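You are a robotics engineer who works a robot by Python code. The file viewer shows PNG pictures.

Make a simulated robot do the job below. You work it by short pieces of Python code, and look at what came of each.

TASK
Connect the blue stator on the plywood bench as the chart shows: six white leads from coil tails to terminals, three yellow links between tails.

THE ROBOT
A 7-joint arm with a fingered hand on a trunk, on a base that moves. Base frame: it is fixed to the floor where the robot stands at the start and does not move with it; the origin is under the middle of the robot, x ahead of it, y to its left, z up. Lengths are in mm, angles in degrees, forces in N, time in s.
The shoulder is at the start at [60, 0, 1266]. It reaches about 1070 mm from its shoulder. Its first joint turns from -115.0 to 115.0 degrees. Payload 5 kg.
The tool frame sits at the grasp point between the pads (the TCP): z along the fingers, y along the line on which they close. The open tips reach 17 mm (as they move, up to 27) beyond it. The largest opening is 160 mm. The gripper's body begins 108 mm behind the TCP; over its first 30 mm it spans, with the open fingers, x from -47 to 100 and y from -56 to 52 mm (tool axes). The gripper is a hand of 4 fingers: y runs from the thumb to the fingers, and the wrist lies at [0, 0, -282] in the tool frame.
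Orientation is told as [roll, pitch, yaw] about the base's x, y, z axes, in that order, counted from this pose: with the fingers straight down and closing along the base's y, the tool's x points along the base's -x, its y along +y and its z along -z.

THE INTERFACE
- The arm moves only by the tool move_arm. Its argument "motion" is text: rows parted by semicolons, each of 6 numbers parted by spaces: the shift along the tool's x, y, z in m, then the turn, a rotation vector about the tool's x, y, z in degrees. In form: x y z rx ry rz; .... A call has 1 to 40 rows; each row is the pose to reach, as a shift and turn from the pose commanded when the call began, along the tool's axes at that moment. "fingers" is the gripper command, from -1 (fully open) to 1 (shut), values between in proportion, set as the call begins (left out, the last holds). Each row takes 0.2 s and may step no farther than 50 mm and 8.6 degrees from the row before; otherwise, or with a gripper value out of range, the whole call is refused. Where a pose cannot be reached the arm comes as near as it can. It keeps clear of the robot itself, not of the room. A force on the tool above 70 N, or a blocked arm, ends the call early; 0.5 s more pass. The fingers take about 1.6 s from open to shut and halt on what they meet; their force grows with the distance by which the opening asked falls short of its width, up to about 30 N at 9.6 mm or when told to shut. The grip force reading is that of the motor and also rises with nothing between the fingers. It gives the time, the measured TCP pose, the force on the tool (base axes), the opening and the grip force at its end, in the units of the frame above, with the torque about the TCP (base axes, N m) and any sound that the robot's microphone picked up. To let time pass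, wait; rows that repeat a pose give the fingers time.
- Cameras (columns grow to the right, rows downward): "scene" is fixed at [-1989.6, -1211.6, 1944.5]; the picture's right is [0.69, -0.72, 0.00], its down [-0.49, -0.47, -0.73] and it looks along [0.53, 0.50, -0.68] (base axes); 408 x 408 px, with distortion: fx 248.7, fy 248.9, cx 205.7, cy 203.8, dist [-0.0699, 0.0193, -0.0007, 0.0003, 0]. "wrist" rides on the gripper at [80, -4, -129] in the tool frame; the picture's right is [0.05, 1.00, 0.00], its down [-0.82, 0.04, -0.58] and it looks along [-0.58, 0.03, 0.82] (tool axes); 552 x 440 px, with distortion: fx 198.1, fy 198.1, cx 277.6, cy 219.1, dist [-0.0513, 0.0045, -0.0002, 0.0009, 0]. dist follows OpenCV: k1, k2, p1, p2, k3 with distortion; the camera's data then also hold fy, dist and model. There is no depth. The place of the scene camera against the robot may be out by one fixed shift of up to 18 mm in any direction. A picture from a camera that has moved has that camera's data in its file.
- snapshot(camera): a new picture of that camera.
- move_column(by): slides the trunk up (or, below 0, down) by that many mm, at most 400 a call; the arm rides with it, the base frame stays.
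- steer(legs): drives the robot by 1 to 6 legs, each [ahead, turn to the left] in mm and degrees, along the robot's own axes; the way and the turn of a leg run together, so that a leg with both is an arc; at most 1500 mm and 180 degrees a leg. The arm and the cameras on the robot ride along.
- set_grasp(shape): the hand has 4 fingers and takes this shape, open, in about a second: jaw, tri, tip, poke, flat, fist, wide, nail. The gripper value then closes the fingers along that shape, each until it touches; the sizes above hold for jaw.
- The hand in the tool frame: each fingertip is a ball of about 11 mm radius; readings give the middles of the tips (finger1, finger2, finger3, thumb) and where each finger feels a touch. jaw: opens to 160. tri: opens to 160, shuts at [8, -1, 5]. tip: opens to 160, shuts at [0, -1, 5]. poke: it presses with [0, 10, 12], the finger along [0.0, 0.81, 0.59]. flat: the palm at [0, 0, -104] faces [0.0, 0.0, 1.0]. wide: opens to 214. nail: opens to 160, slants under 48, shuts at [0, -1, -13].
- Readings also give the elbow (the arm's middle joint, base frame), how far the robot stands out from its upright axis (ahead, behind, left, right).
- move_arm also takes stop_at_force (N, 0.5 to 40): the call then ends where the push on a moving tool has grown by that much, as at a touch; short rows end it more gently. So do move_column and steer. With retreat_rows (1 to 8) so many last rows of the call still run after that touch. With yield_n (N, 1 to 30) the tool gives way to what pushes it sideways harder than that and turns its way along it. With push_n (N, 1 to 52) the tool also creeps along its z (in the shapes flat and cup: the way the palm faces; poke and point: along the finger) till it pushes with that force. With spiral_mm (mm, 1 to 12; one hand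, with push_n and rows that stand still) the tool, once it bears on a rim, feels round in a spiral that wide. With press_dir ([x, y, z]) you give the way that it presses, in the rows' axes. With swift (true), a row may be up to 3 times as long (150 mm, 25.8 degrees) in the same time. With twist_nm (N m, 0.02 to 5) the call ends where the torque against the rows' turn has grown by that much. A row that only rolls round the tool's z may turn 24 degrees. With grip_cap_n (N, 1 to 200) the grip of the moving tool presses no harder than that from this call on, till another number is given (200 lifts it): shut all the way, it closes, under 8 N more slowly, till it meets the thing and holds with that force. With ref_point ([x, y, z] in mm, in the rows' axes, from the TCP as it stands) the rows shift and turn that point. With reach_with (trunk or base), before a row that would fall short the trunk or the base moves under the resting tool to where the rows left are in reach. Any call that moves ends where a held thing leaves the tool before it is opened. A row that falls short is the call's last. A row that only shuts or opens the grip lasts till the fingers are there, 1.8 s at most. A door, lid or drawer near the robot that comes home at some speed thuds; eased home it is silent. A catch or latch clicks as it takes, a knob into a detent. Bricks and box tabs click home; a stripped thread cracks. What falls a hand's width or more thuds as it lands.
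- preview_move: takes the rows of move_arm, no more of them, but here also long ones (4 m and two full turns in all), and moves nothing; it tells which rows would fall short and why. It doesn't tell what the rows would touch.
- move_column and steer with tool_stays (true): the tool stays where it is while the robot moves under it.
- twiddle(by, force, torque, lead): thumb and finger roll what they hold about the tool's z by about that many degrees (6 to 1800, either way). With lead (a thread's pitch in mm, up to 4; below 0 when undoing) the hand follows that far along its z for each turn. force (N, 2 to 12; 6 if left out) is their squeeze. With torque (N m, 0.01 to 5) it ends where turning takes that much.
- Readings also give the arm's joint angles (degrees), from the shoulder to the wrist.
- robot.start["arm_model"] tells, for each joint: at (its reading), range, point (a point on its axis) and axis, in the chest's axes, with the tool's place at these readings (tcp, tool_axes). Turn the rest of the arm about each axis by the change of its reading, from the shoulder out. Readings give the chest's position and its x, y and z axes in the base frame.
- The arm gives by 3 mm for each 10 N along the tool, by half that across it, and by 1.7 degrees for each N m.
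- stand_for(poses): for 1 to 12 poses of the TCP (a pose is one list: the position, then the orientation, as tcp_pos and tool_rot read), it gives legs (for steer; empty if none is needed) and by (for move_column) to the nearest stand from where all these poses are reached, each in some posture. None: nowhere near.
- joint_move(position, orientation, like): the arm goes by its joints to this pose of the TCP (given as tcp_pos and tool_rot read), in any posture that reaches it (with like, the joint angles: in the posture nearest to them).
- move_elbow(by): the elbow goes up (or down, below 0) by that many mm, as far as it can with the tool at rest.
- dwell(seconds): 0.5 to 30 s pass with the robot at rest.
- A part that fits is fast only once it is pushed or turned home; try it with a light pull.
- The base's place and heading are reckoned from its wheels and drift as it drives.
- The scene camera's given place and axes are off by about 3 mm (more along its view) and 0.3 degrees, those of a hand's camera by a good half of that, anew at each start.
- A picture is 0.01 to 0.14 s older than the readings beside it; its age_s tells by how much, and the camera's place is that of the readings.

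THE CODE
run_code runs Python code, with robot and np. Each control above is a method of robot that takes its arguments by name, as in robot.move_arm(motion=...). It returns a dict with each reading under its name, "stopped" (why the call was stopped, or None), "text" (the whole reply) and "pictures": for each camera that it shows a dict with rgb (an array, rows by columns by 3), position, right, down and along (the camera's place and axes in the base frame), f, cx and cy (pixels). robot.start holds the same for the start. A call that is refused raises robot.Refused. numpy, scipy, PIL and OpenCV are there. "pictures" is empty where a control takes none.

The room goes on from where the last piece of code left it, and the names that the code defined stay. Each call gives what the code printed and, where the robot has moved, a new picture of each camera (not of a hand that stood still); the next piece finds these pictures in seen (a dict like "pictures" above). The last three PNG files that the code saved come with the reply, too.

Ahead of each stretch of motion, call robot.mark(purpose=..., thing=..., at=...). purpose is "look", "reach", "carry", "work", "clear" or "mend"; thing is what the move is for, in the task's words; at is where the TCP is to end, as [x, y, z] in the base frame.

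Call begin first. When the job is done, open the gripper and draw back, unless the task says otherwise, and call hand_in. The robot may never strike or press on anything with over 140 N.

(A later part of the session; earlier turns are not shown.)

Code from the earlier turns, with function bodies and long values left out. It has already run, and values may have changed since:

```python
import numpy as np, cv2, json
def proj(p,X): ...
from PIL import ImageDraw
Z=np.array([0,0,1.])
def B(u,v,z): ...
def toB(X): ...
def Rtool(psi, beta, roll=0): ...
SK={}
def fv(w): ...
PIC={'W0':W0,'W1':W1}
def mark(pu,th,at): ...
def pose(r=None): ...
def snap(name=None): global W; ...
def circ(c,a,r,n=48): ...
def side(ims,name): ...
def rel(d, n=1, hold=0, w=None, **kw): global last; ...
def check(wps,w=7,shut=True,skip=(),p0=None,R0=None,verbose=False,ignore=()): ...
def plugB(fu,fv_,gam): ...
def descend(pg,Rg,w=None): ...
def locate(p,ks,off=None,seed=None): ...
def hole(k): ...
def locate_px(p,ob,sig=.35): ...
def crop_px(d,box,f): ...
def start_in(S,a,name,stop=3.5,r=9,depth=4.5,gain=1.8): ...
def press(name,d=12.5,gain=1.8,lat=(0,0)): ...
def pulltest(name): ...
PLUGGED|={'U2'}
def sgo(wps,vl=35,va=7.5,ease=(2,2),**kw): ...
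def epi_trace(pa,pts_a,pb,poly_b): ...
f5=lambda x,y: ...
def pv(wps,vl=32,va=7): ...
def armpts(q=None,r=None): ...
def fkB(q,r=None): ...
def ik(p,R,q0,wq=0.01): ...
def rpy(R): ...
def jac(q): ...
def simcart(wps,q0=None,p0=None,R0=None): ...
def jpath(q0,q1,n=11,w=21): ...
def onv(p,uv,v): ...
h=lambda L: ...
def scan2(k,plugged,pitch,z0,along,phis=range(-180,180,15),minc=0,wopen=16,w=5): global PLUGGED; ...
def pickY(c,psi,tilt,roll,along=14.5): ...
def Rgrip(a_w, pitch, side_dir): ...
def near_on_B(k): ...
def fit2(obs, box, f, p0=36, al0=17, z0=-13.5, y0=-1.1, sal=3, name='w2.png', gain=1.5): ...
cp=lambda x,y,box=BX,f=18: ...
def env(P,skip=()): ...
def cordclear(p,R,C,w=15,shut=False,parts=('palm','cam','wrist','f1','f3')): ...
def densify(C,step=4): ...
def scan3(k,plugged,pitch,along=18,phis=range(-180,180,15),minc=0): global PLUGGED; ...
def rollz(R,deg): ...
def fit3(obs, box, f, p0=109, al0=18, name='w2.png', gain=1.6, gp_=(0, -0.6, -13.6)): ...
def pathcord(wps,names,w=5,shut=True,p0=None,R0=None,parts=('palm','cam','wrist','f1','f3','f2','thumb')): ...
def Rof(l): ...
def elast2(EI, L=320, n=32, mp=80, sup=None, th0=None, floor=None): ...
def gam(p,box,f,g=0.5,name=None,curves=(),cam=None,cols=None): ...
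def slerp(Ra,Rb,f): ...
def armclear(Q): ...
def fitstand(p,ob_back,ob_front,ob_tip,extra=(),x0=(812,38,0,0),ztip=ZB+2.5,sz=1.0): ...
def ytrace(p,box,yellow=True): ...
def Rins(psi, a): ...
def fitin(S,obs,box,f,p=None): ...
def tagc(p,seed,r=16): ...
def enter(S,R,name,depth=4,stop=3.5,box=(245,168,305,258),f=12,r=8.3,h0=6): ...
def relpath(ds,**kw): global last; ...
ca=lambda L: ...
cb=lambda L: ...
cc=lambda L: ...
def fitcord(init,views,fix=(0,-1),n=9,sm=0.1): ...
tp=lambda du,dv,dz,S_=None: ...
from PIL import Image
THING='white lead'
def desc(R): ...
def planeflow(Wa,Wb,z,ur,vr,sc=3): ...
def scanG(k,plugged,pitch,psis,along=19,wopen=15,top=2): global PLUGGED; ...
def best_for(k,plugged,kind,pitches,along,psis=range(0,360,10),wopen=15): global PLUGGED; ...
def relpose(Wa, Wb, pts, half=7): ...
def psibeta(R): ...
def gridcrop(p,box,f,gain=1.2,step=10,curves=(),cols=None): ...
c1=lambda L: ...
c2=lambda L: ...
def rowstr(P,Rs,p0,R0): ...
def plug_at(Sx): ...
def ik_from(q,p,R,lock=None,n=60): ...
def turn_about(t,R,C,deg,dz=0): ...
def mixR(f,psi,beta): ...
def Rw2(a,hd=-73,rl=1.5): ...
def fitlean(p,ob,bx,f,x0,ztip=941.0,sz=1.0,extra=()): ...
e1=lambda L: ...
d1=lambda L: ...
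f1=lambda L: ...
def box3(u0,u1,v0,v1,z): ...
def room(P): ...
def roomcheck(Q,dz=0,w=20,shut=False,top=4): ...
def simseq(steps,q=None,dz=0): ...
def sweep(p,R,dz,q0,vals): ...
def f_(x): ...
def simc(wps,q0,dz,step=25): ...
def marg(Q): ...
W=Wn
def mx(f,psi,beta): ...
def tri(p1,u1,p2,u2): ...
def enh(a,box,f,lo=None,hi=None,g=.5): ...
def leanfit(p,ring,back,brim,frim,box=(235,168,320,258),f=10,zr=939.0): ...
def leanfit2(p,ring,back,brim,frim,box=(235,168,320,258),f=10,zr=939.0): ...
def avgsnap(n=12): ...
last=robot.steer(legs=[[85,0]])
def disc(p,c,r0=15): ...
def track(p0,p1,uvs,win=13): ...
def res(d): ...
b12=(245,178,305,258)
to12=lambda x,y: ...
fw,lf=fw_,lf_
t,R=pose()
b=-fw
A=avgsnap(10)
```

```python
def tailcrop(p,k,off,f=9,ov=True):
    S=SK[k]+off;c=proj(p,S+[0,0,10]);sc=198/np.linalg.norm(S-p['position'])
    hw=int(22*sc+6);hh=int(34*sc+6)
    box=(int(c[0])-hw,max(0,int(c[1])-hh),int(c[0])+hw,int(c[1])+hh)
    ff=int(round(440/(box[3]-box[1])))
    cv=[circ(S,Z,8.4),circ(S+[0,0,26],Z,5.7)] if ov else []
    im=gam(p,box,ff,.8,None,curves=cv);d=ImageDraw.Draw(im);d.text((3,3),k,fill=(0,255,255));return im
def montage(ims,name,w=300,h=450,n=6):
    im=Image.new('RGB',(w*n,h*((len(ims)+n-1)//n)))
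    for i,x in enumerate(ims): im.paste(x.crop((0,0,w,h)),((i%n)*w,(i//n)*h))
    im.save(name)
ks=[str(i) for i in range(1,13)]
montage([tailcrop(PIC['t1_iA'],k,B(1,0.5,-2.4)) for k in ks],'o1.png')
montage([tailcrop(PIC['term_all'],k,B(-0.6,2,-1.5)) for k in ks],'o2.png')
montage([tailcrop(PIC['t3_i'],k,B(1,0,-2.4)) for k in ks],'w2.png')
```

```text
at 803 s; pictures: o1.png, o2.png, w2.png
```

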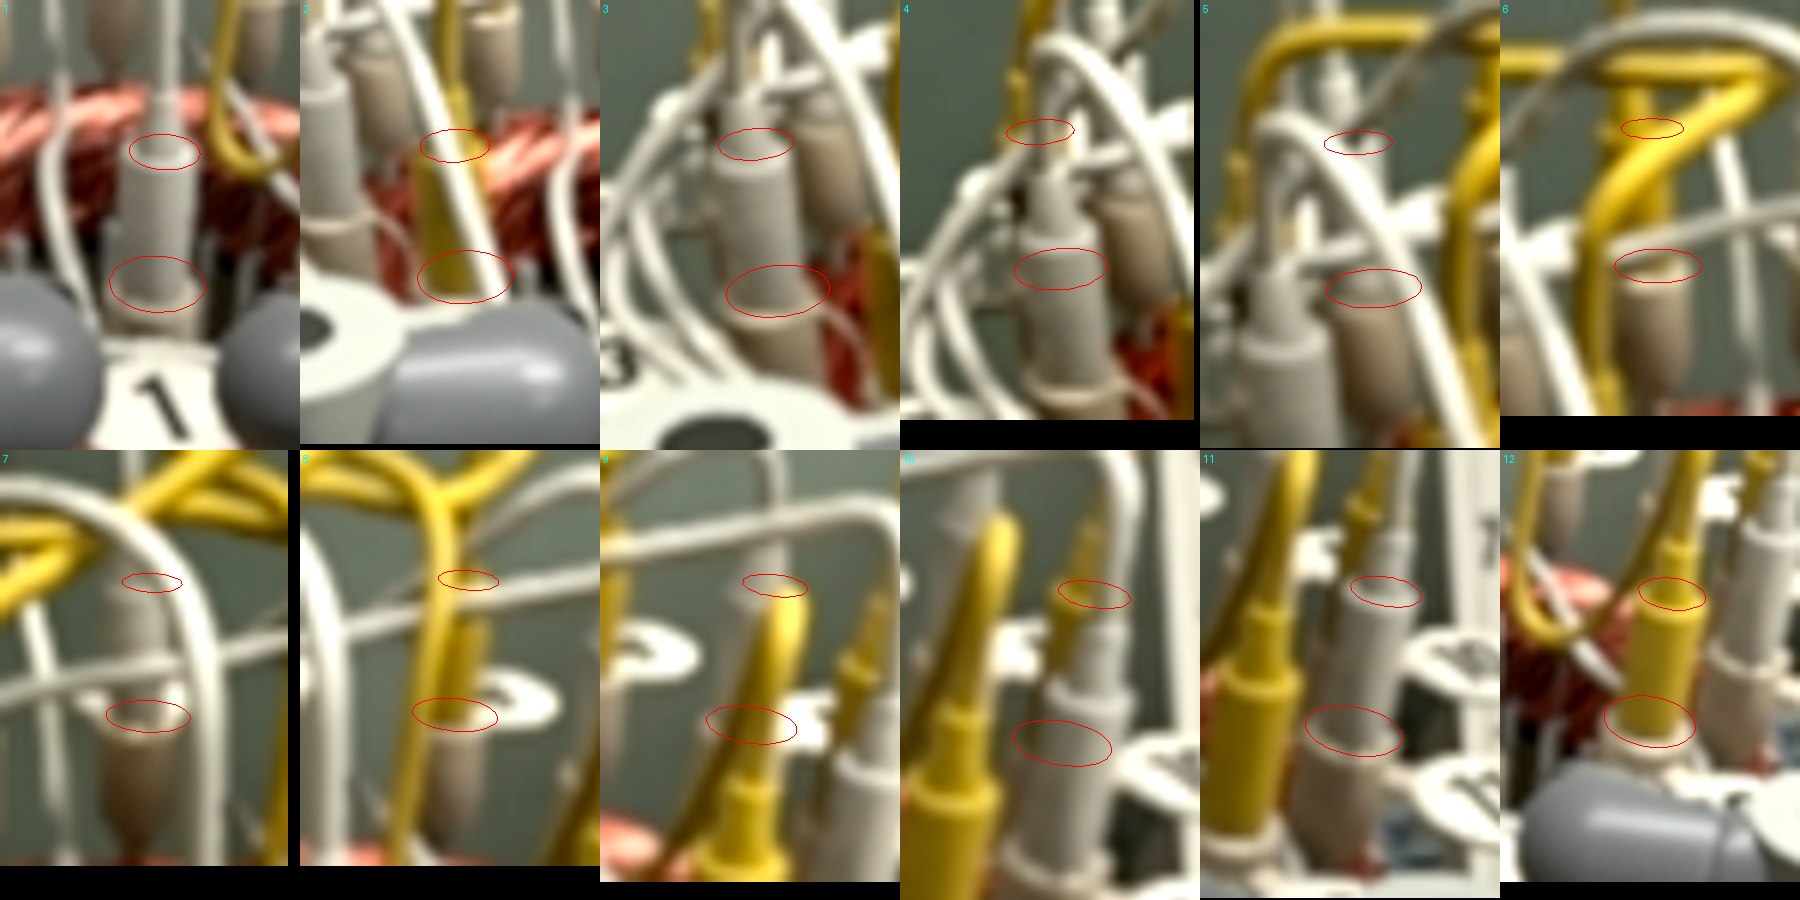

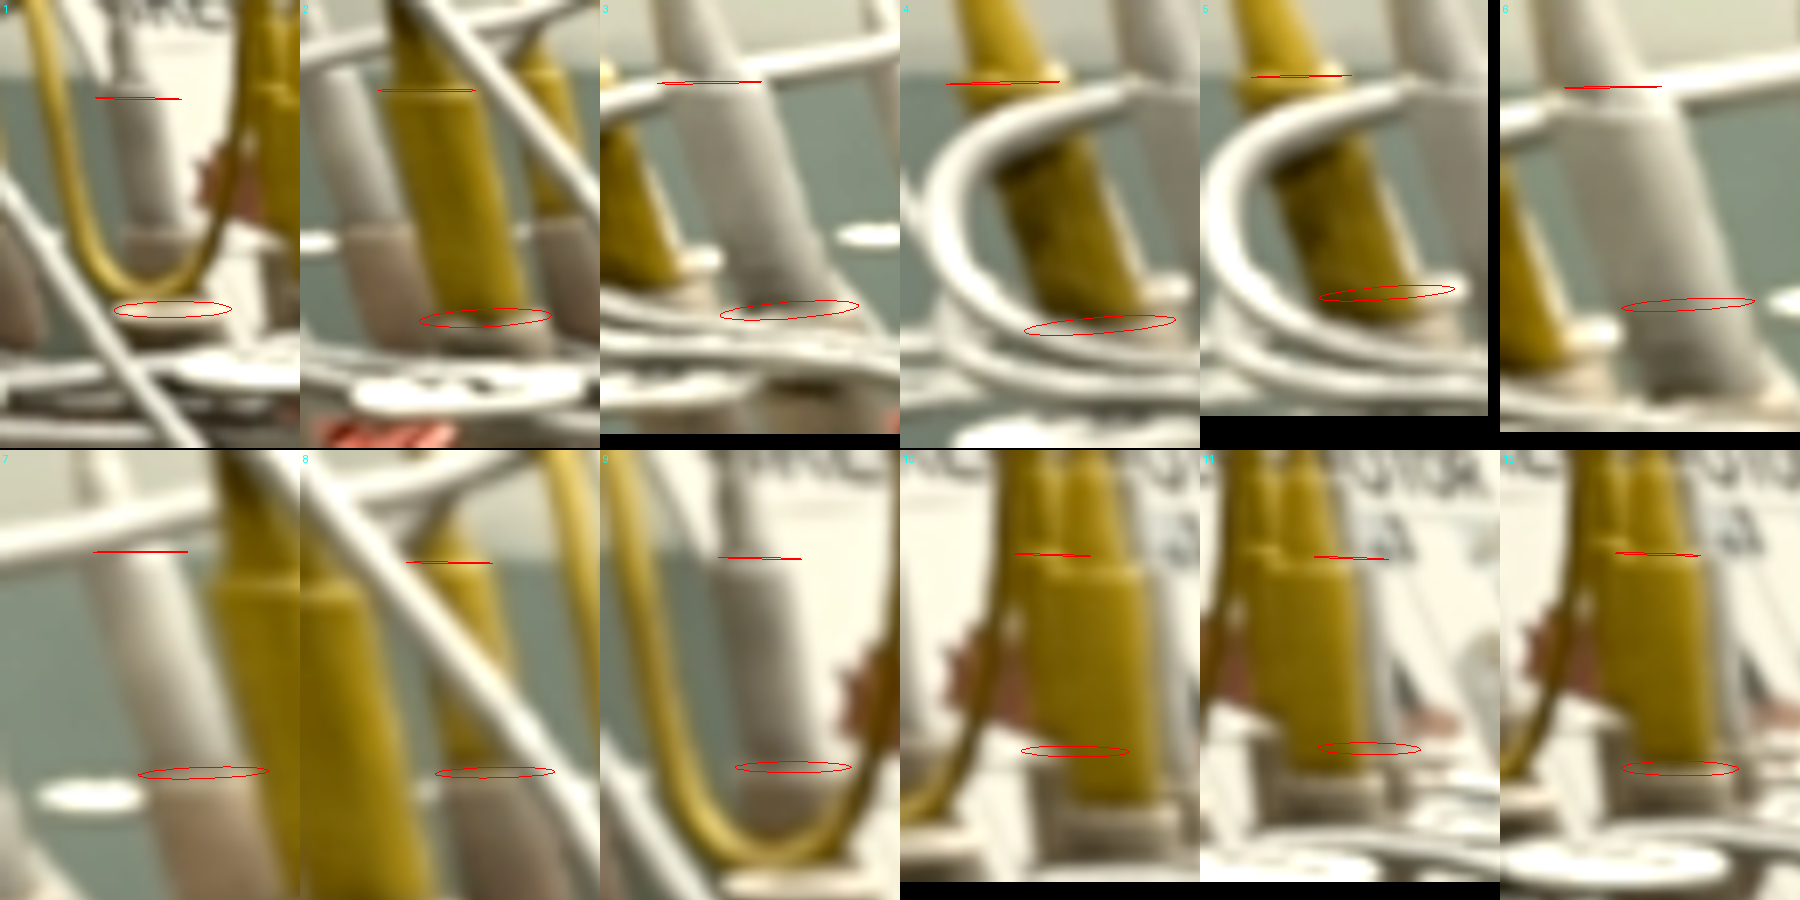

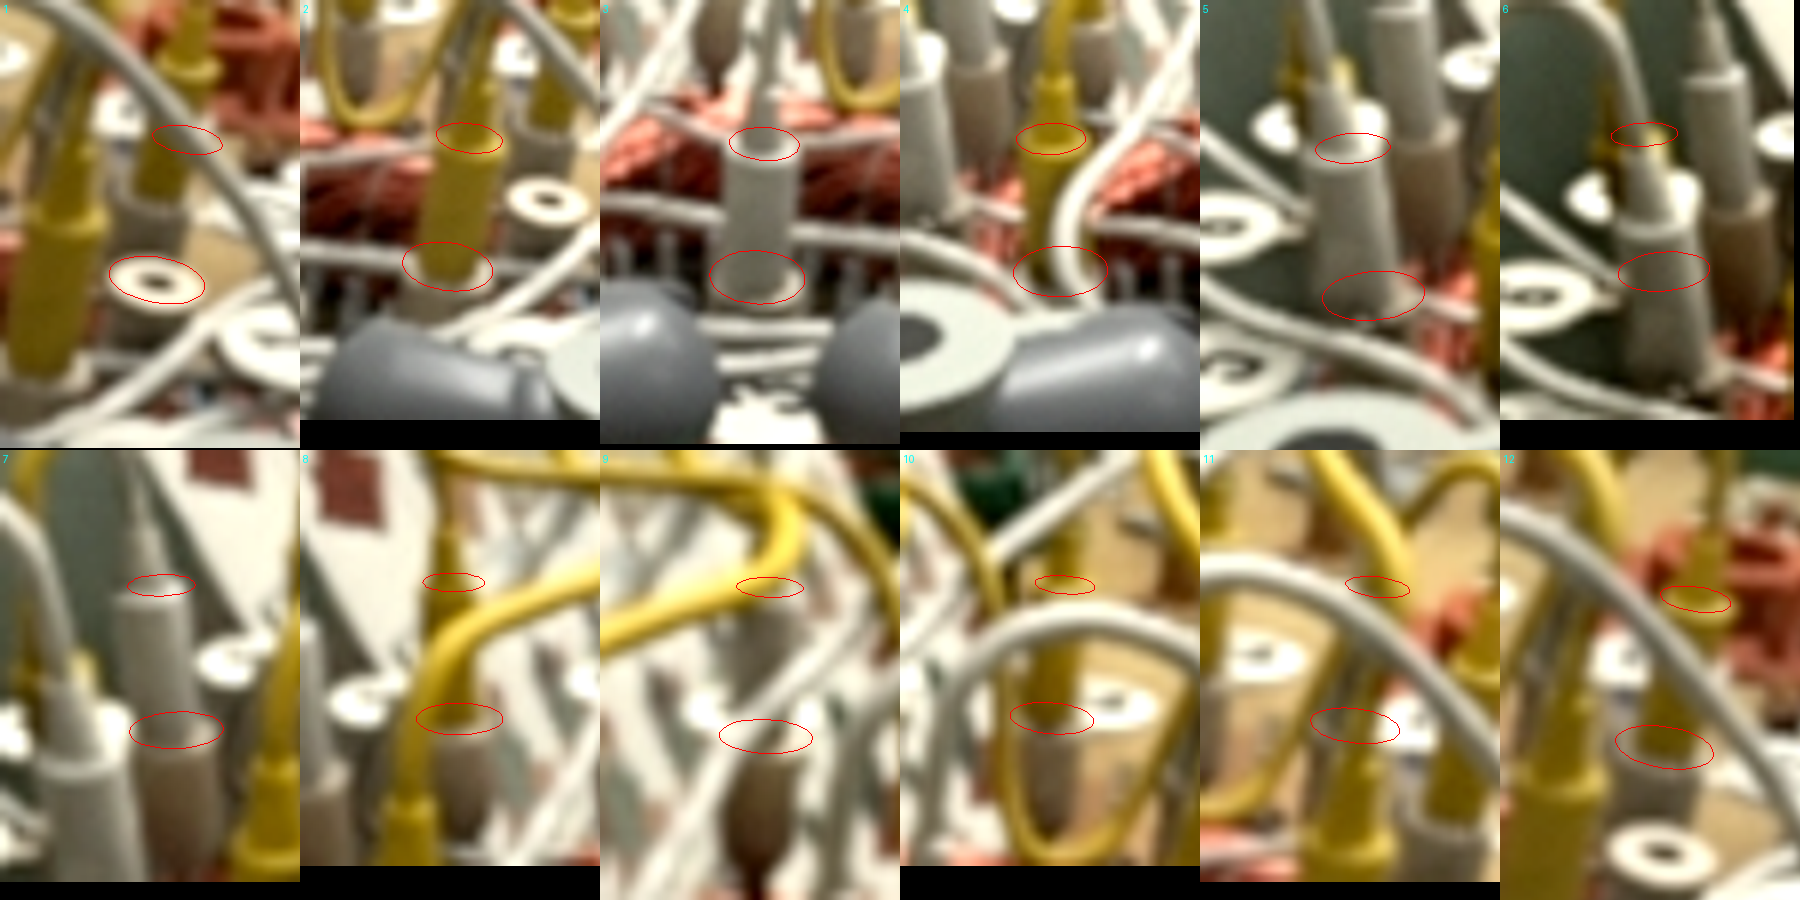

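```python
p0,R0=pose();print(toB(p0).round(1))
q=np.array([17.1, 71.4, 10.8, 134.0, 65.2, -143.6, 140.2])
cands={
 'a':[(B(695,-48,1085),Rtool(-23,85)),(B(665,20,1115),Rtool(-42,82)),(B(630,120,1140),Rtool(-60,78))],
 'b':[(B(692,-48,1090),Rtool(-22,85)),(B(670,10,1140),Rtool(-40,80)),(B(640,110,1180),Rtool(-58,72))],
 'c':[(B(692,-48,1090),Rtool(-22,84)),(B(670,-20,1150),Rtool(-30,72)),(B(640,20,1210),Rtool(-38,58))],
 'd':[(B(692,-50,1090),Rtool(-21,83)),(B(675,-35,1150),Rtool(-25,68)),(B(650,-20,1220),Rtool(-28,50))],
}
for k,wp in cands.items():
    print(k);check(wp,w=20,shut=False)
    try:
        Q=simc(wp,q,0);print('  marg',marg(Q),Q[-1].round(0))
    except Exception as e: print(e)
    print('  ',pv(wp))
s=robot.snapshot(camera='scene')['pictures']['scene']
from PIL import Image
Image.fromarray(s['rgb']).resize((1224,1224),Image.LANCZOS).save('scene_now.png')
w_=robot.snapshot(camera='wrist')['pictures']['wrist']
Image.fromarray(w_['rgb']).resize((1104,880),Image.LANCZOS).save('wrist_now.png')
```

```text
[ 704.1  -55.3 1053.9]
a
n 16 wrist dist 349 466 min at 3 [(46.3, 'f2', 'tags', 0), (49.6, 'f3', 'plugW1', 0), (53.7, 'f2', 'plug1', 0), (55.8, 'f3', 'plugV1', 0), (59.5, 'thumb', 'plug2', 0)]
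  marg (np.float64(8.547418282189994), (np.int64(2), np.int64(3))) [ -10.   61.   38.  118.  147. -144.  141.]
   (10, 'every row is in reach')
b
n 17 wrist dist 334 436 min at 5 [(46.1, 'f2', 'tags', 0), (48.8, 'f3', 'plugW1', 0), (54.3, 'f2', 'plug1', 0), (55.5, 'f3', 'plugV1', 0), (60.0, 'f3', 'plugV2', 0)]
  marg (np.float64(6.092787123400171), (np.int64(2), np.int64(3))) [  -1.   53.   46.  124.  140. -137.  130.]
   (10, 'every row is in reach')
c
n 13 wrist dist 279 363 min at 9 [(46.4, 'f2', 'tags', 0), (49.2, 'f3', 'plugW1', 0), (54.6, 'f2', 'plug1', 0), (55.8, 'f3', 'plugV1', 0), (60.5, 'f3', 'plugV2', 0)]
  marg (np.float64(-2.805273769749391), (np.int64(5), np.int64(3))) [ 26.  25.  53. 148.  95. -82.  89.]
   (8, 'would fall short: row 4, 5, 6, 7, 8 (row 4: joint 4 at its end (1 is at the shoulder); short by 7.0 mm and 1.0 degrees; the last pose is in reach with the trunk moved by ')
d
n 14 wrist dist 261 361 min at 10 [(46.7, 'f2', 'tags', 0), (49.4, 'f3', 'plugW1', 0), (54.8, 'f2', 'plug1', 0), (56.4, 'f3', 'plugV1', 0), (60.7, 'f3', 'plugV2', 0)]
  marg (np.float64(-5.518121627711594), (np.int64(6), np.int64(3))) [ 23.   6.  31. 150.  68. -41.  71.]
   (9, 'would fall short: row 4, 5, 6, 7, 8, 9 (row 4: joint 4 at its end (1 is at the shoulder); short by 8.0 mm and 2.0 degrees; the last pose is in reach with the trunk moved ')
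at 803 s; pictures: scene, wrist, scene_now.png, wrist_now.png
```

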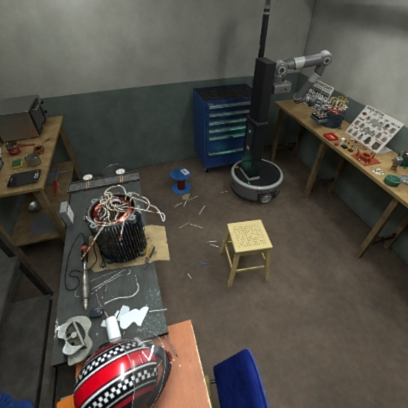

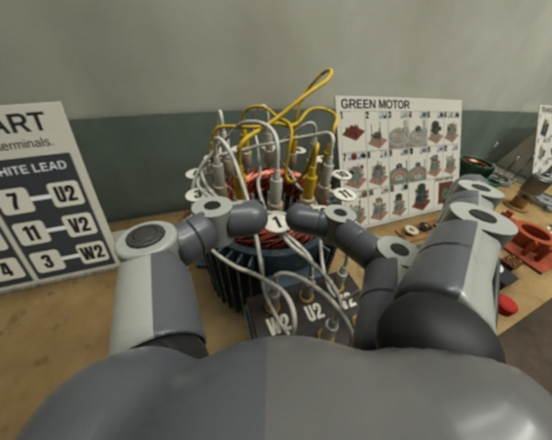

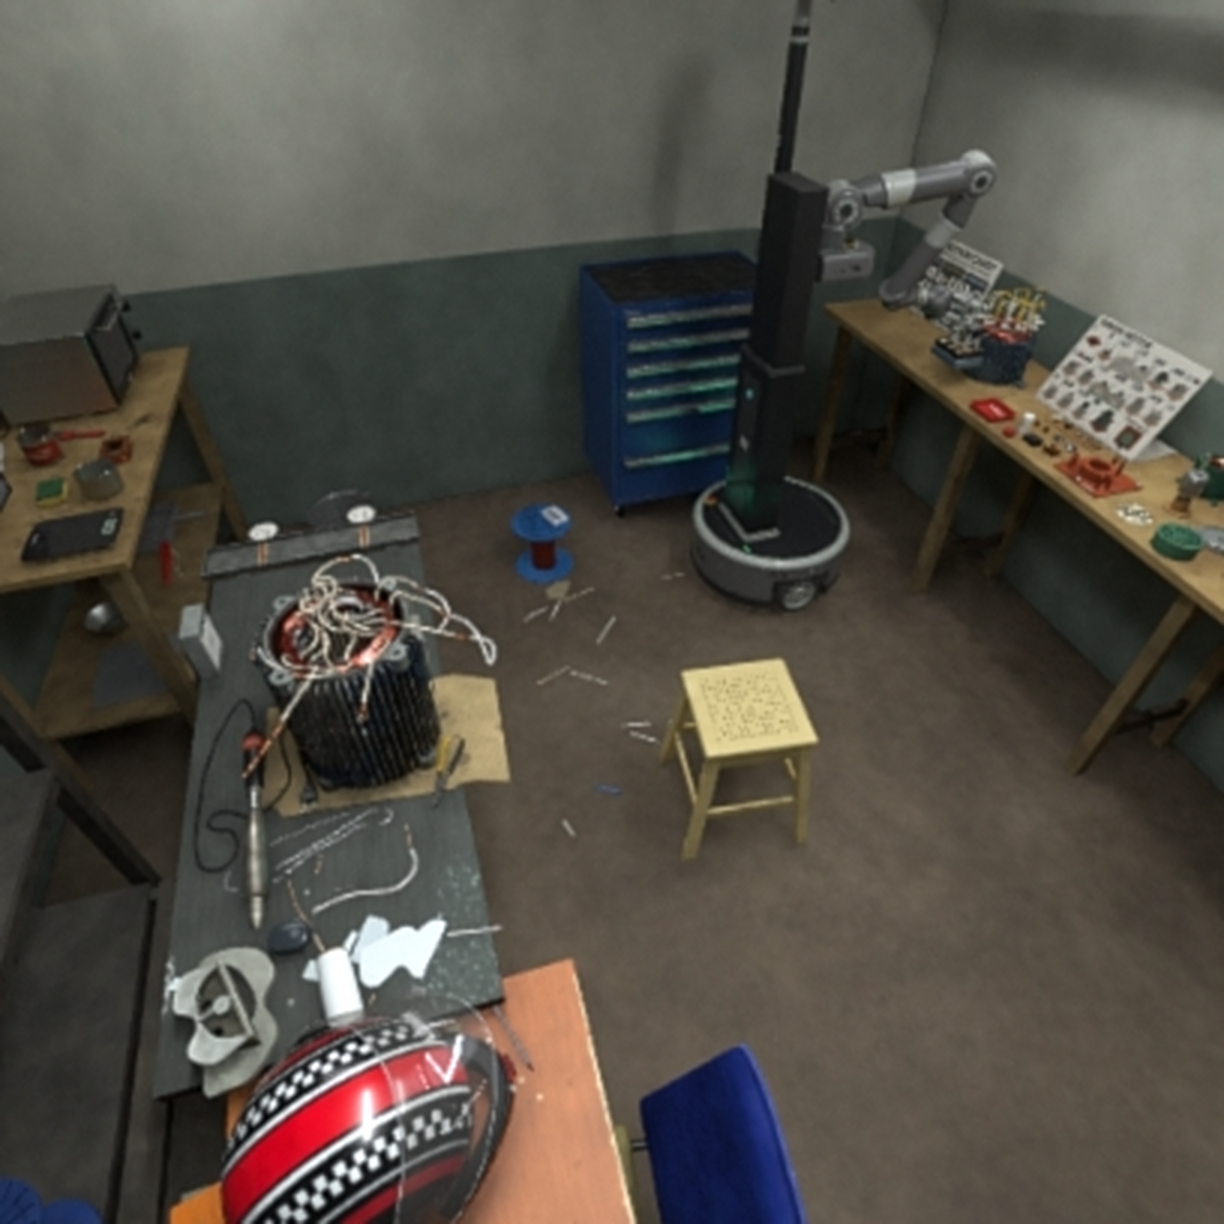

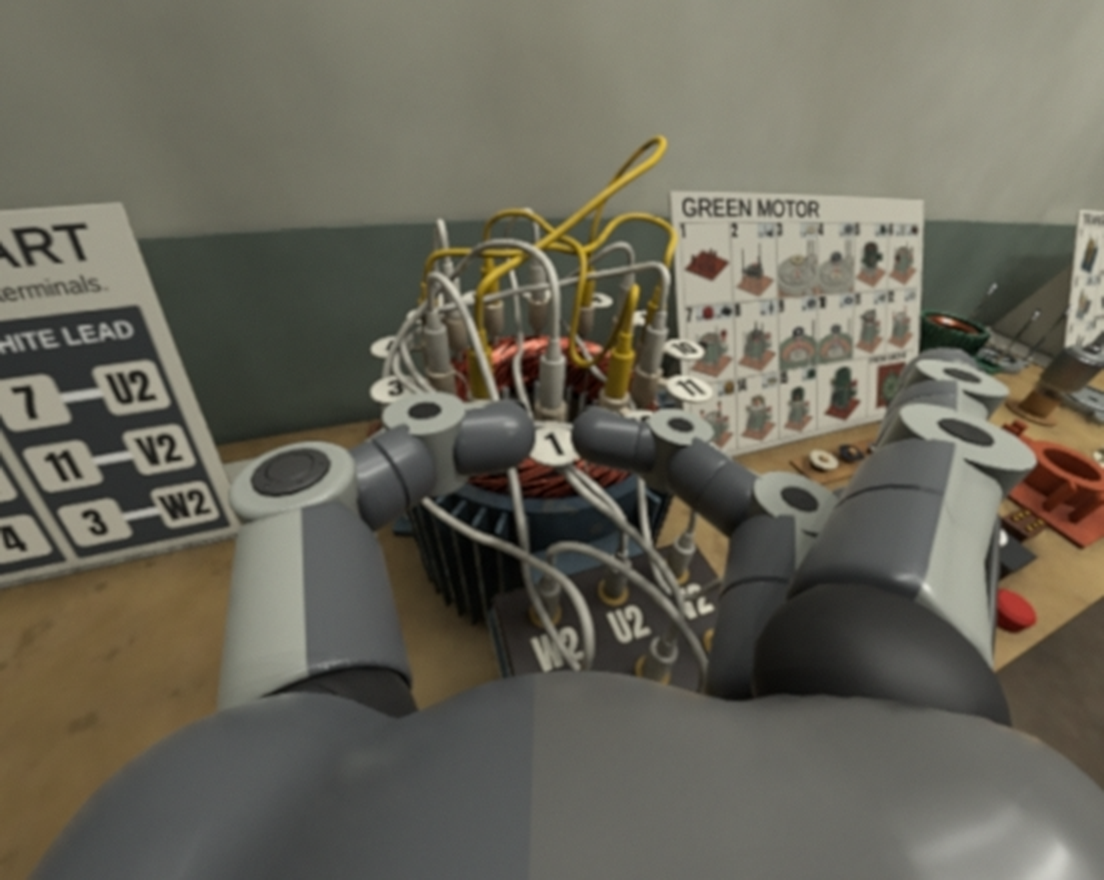

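```python
wp=[(B(692,-48,1088),Rtool(-23,85)),(B(657,12,1122),Rtool(-42,81)),(B(615,100,1145),Rtool(-57,76))]
check(wp,w=44,shut=False)
Q=simc(wp,q,0);m=marg(Q);print(m,Q[-1].round(0));print(pv(wp))
if m[0]>4:
    mark('clear',THING,wp[-1][0])
    r=sgo(wp,w=46,vl=30,va=6.5)
    print(r['text'])
    w_=robot.snapshot(camera='wrist')['pictures']['wrist'];PIC['final1']=w_
    Image.fromarray(w_['rgb']).resize((1656,1320),Image.LANCZOS).save('wrist_now.png')
```

```text
n 16 wrist dist 342 424 min at 4 [(49.2, 'f3', 'plugW1', 0), (49.6, 'f2', 'tags', 0), (55.7, 'f3', 'plugV1', 0), (58.3, 'f2', 'plug1', 0), (58.7, 'thumb', 'plug2', 0)]
(np.float64(7.215826756509244), (np.int64(2), np.int64(3))) [  -6.   59.   41.  126.  143. -142.  141.]
(10, 'every row is in reach')
t 805.1 tcpB [ 616.9   98.5 1145.4] rot [-0.1, 76.2, 93.7] F [-0.5 -0.2  0. ] w 47.2 g 0.1 stop None
  q [-12.2, 54.9, 34.0, 126.1, 137.2, -130.3, 133.4] tips [0.3, 33.5, -11.9] [-0.2, -36.5, -13.2]
  rows 10 err [ 1.9 -1.5  0.4] [-0.2  -0.04  0.3 ]
   ["joints allow a turn about the tool's z of: [110.0, -330.0]"]
time: 805.1
tcp_pos: [585.4, -218.0, 1145.4]
tool_rot: [-0.1, 76.2, 93.7]
contact_force: [-0.5, 0.1, 0.0]
torque: [-0.01, 0.0, -0.01]
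width: 47.2
grip_force: 0.1
shape: nail
fingertips: [[30.0, 124.2, -14.7], [0.3, 33.5, -11.9], [-30.2, 124.9, -15.5], [-0.2, -36.5, -13.2]]
joint angles: [-12.2, 54.9, 34.0, 126.1, 137.2, -130.3, 133.4]
elbow: [515.2, -129.8, 1556.3]
joints allow a turn about the tool's z of: [110.0, -330.0]
trunk travel left (down, up): [-971.0, 19.0]
robot x, y, heading: [132.7, -27.8, -28.6]
stands out: [547.0, 302.0, 345.0, 345.0]
chest position: [133.8, -26.8, 1362.3]
chest axes: [[0.8783, -0.4781, -0.0001], [0.4781, 0.8783, 0.0], [0.0001, 0.0, 1.0]]
at 805 s; pictures: scene, wrist, wrist_now.png
```

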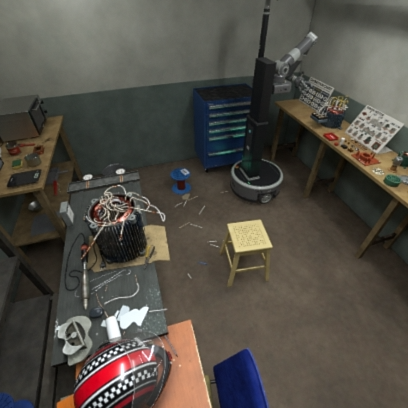

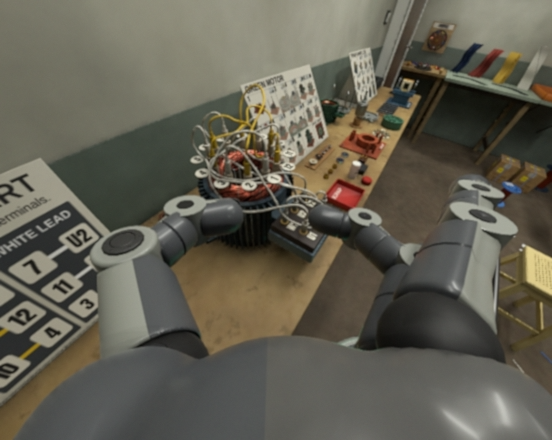

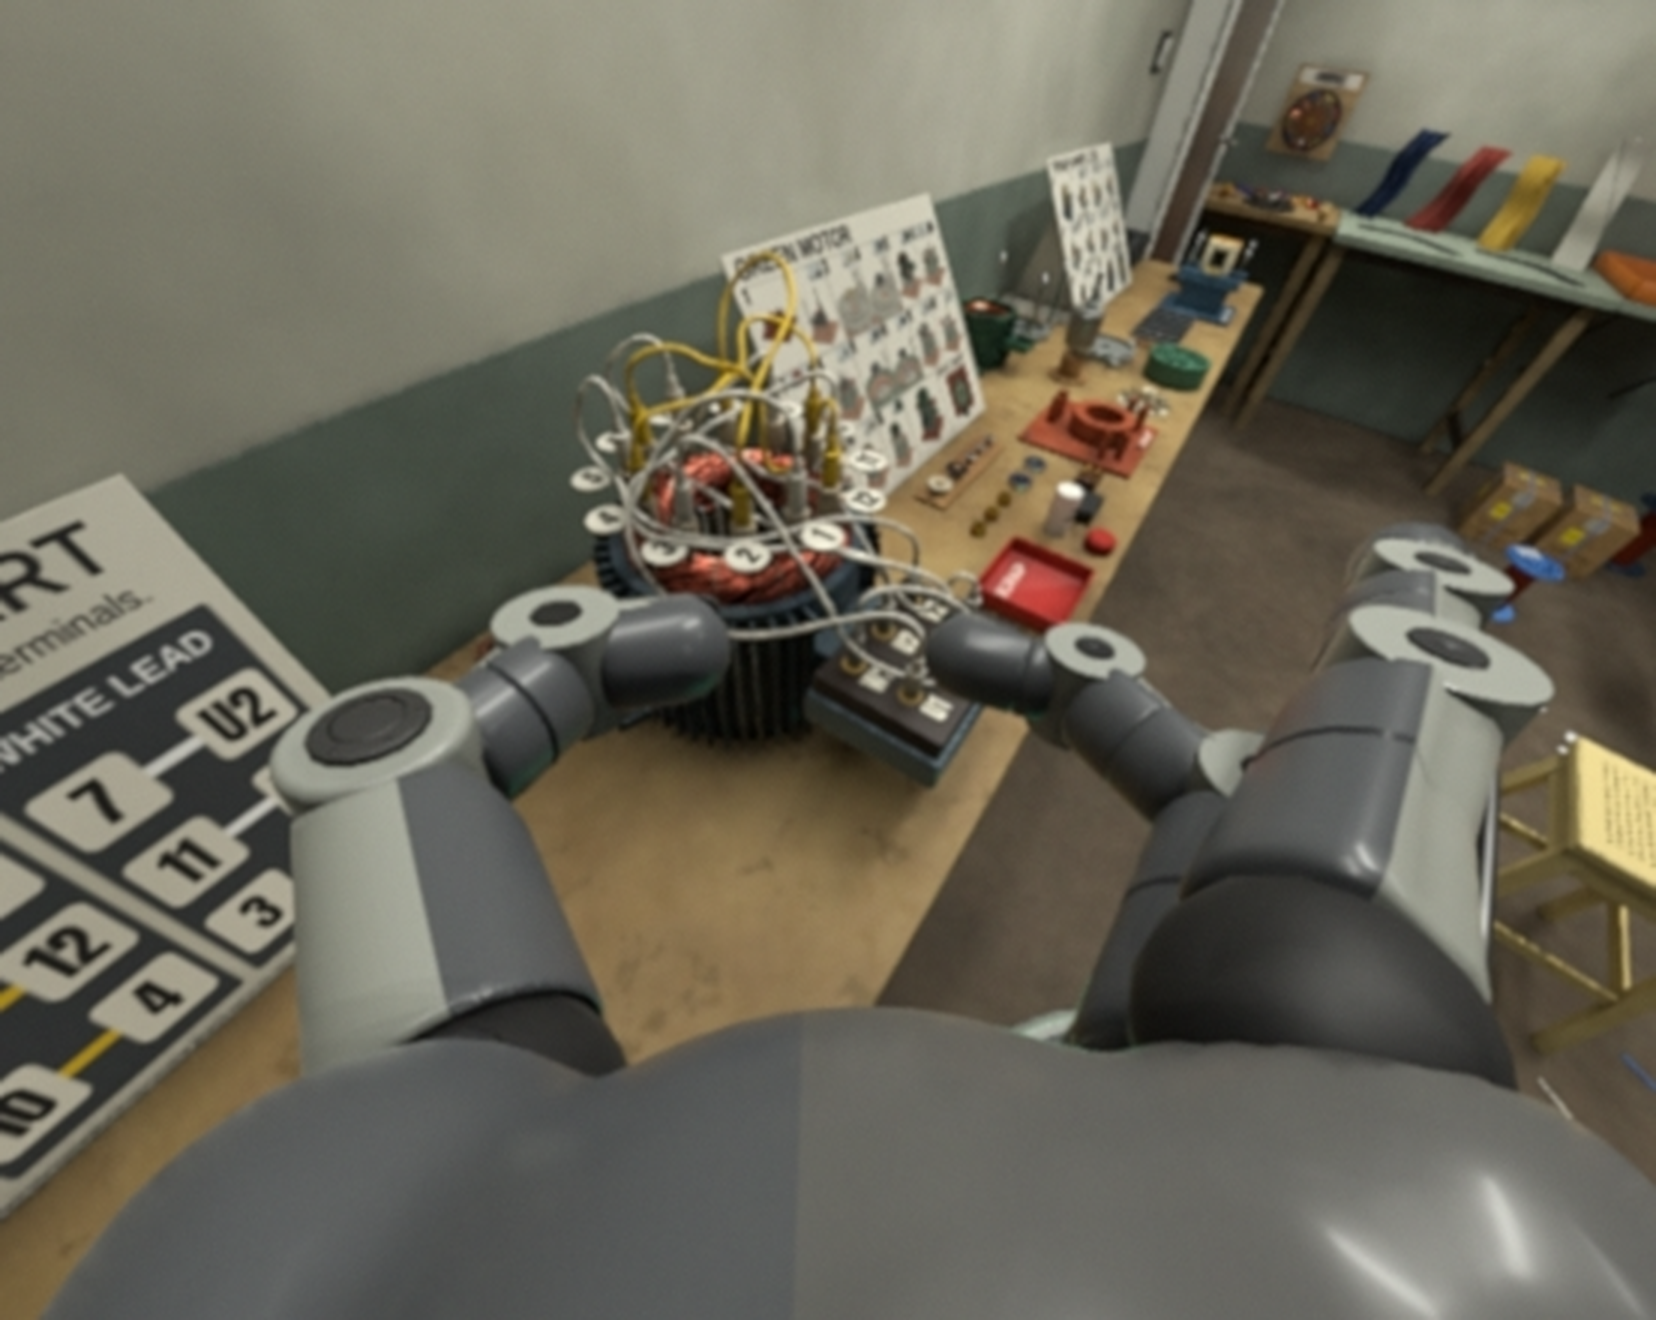

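```python
ims=[robot.snapshot(camera='wrist')['pictures']['wrist']['rgb'].astype(float) for _ in range(8)]
a=np.mean(ims,0)
c=a[75:270,180:345]
c=(255*(c/255)**0.8).clip(0,255).astype(np.uint8)
Image.fromarray(c).resize((165*8,195*8),Image.BICUBIC).save('final_crop.png')
```

```text
at 805 s; pictures: final_crop.png
```

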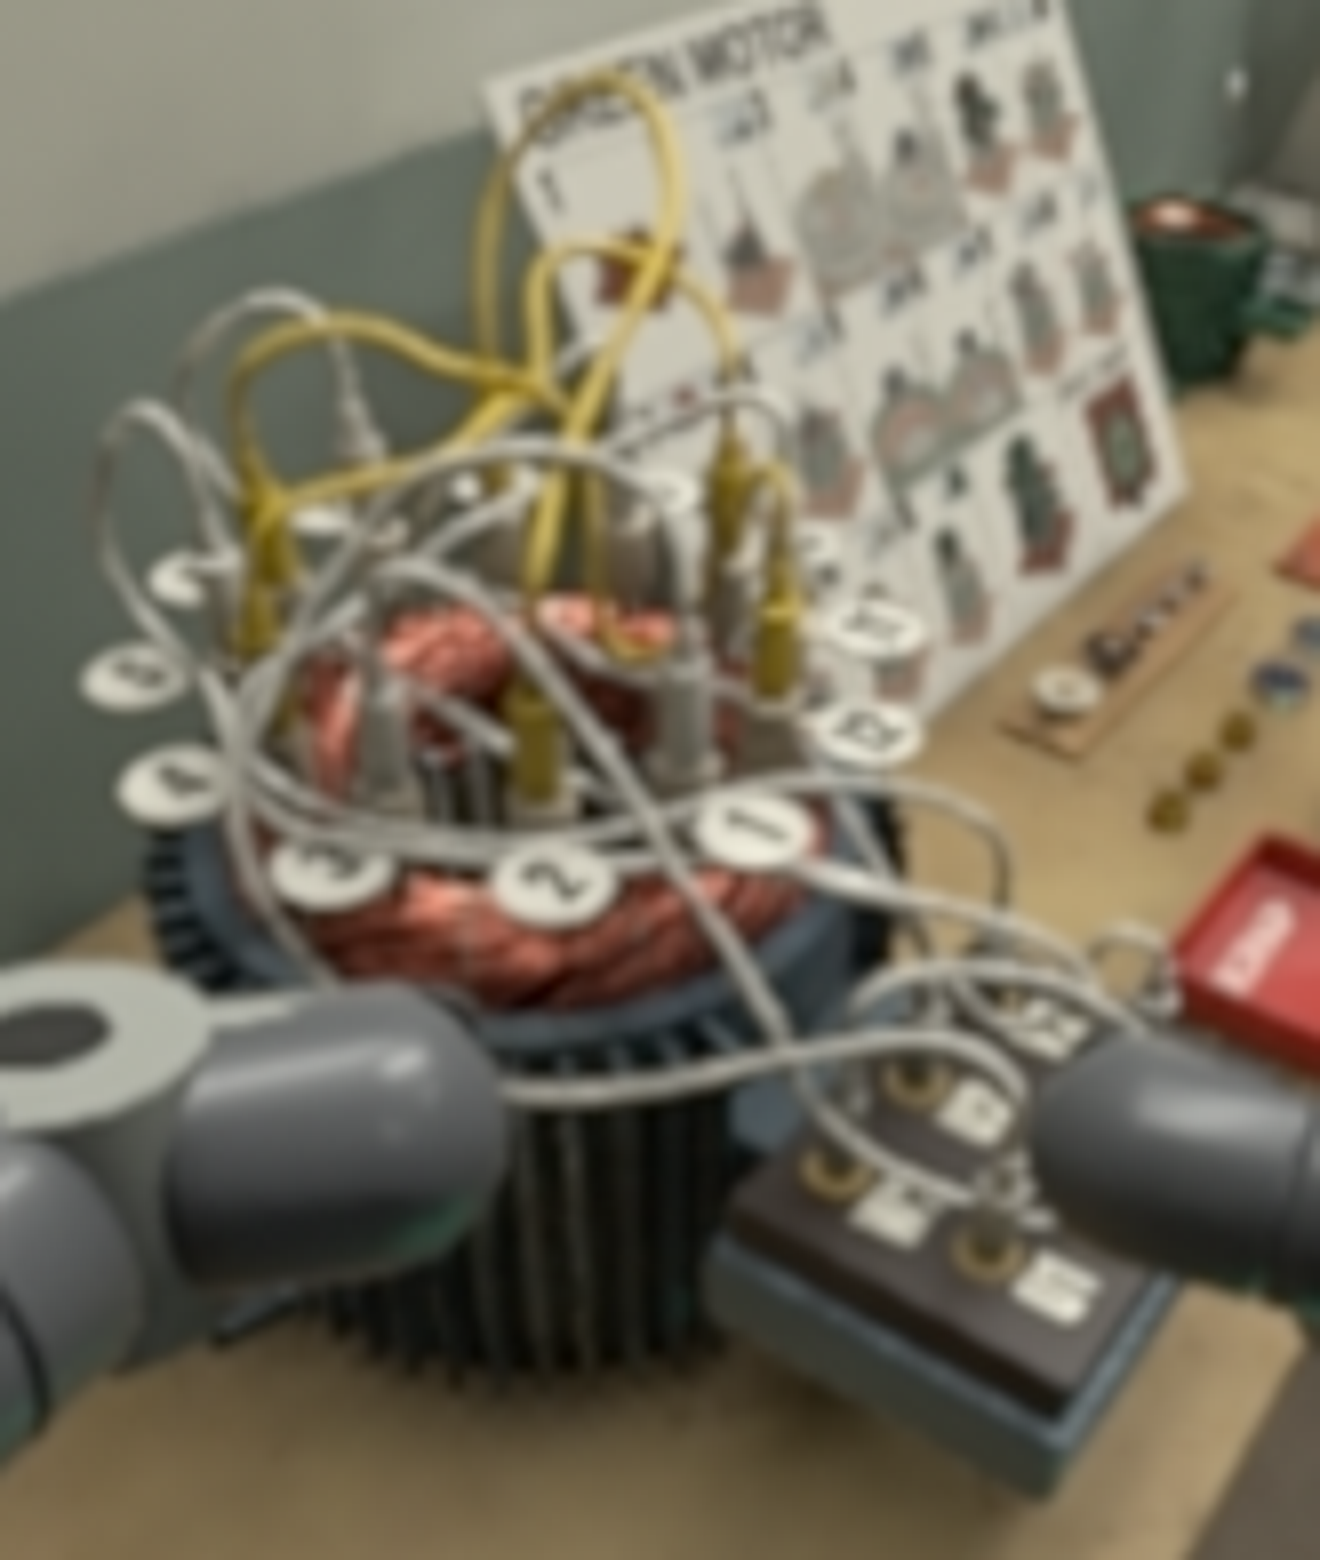

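```python
snap('final')
p=avgsnap(10)
print(list(SK.keys()))
cv=[]
for k,S in SK.items():
    cv+= [circ(S,Z,8.4),circ(S+[0,0,26],Z,5.7)]
gam(p,(180,95,345,250),9,.8,'final_ov.png',curves=cv)
```

```text
snap final tcp [ 616.8   99.7 1143.3]
['W1', 'V1', 'U1', 'V2', 'U2', 'W2', '1', '2', '3', '4', '5', '6', '7', '8', '9', '10', '11', '12']
at 805 s; pictures: final_ov.png
```

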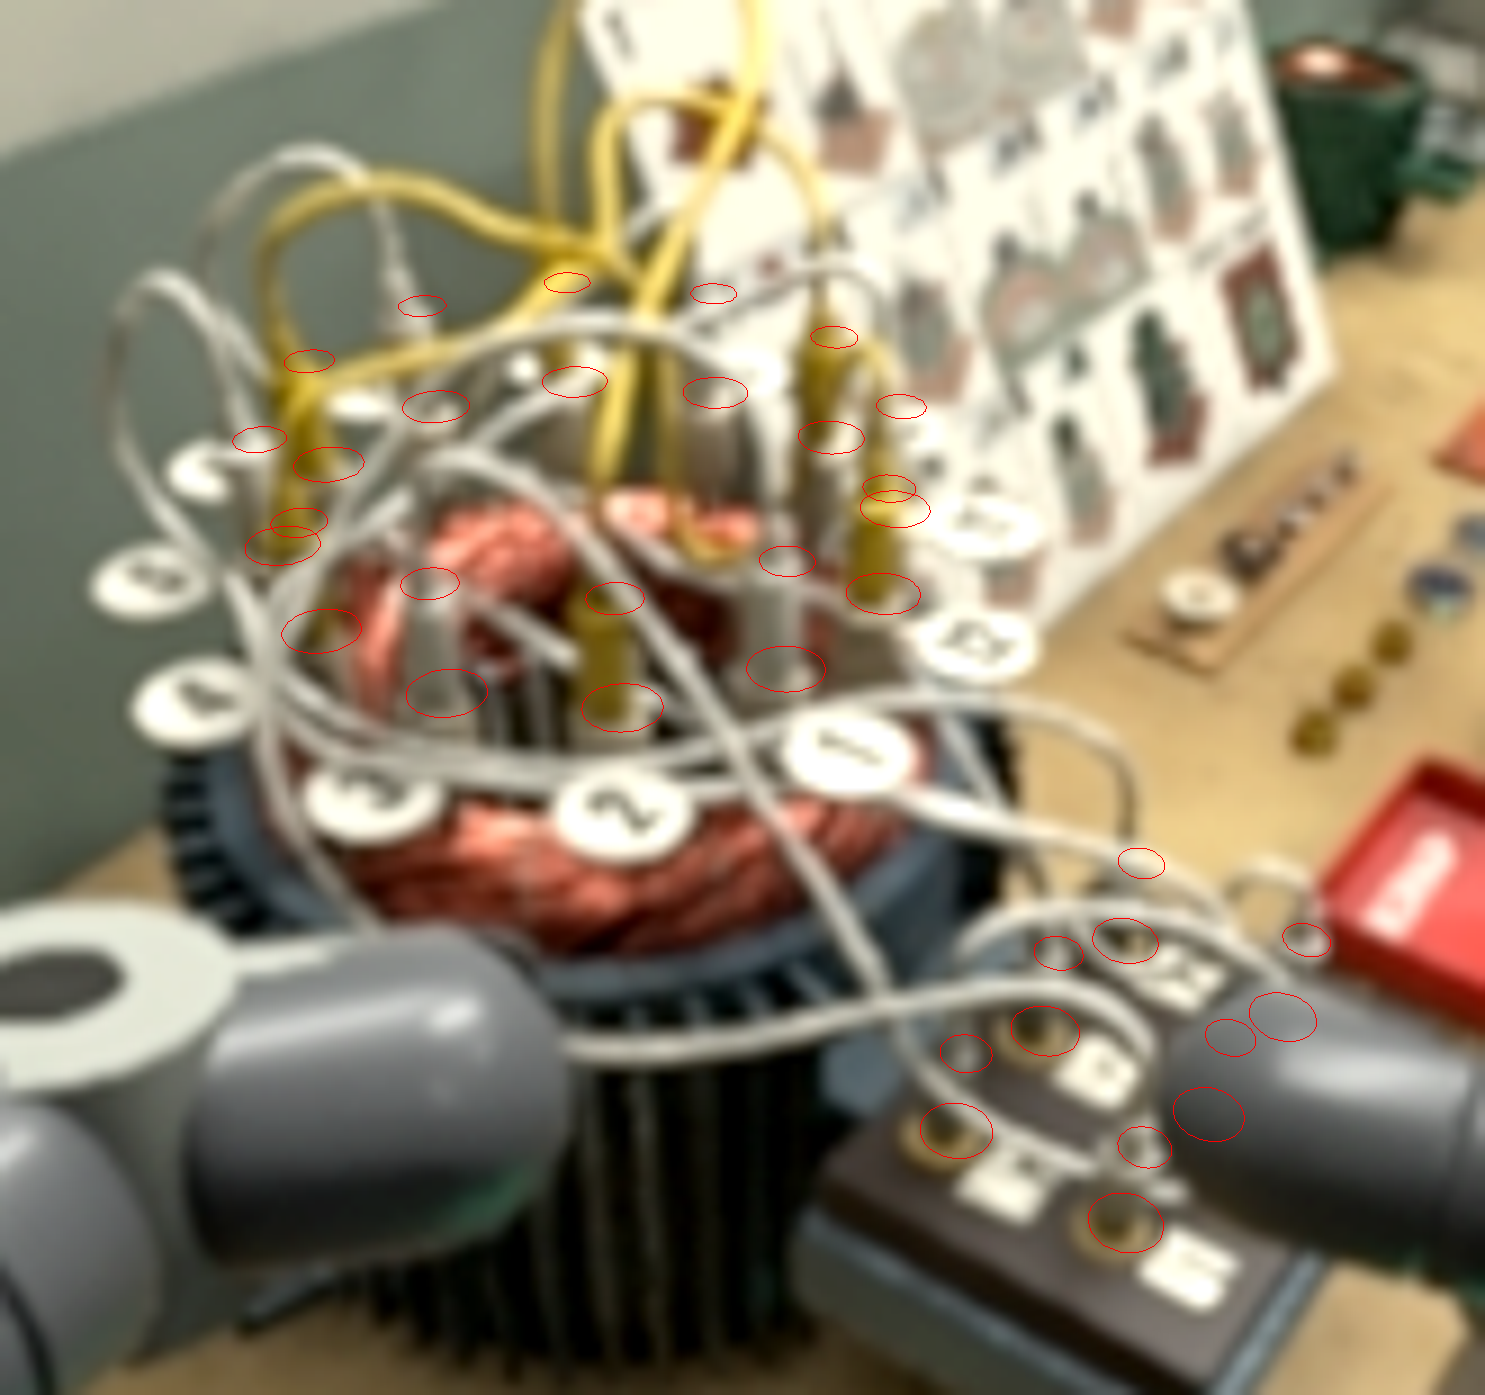

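Request:
hand_in()

```text
Handed in.
```

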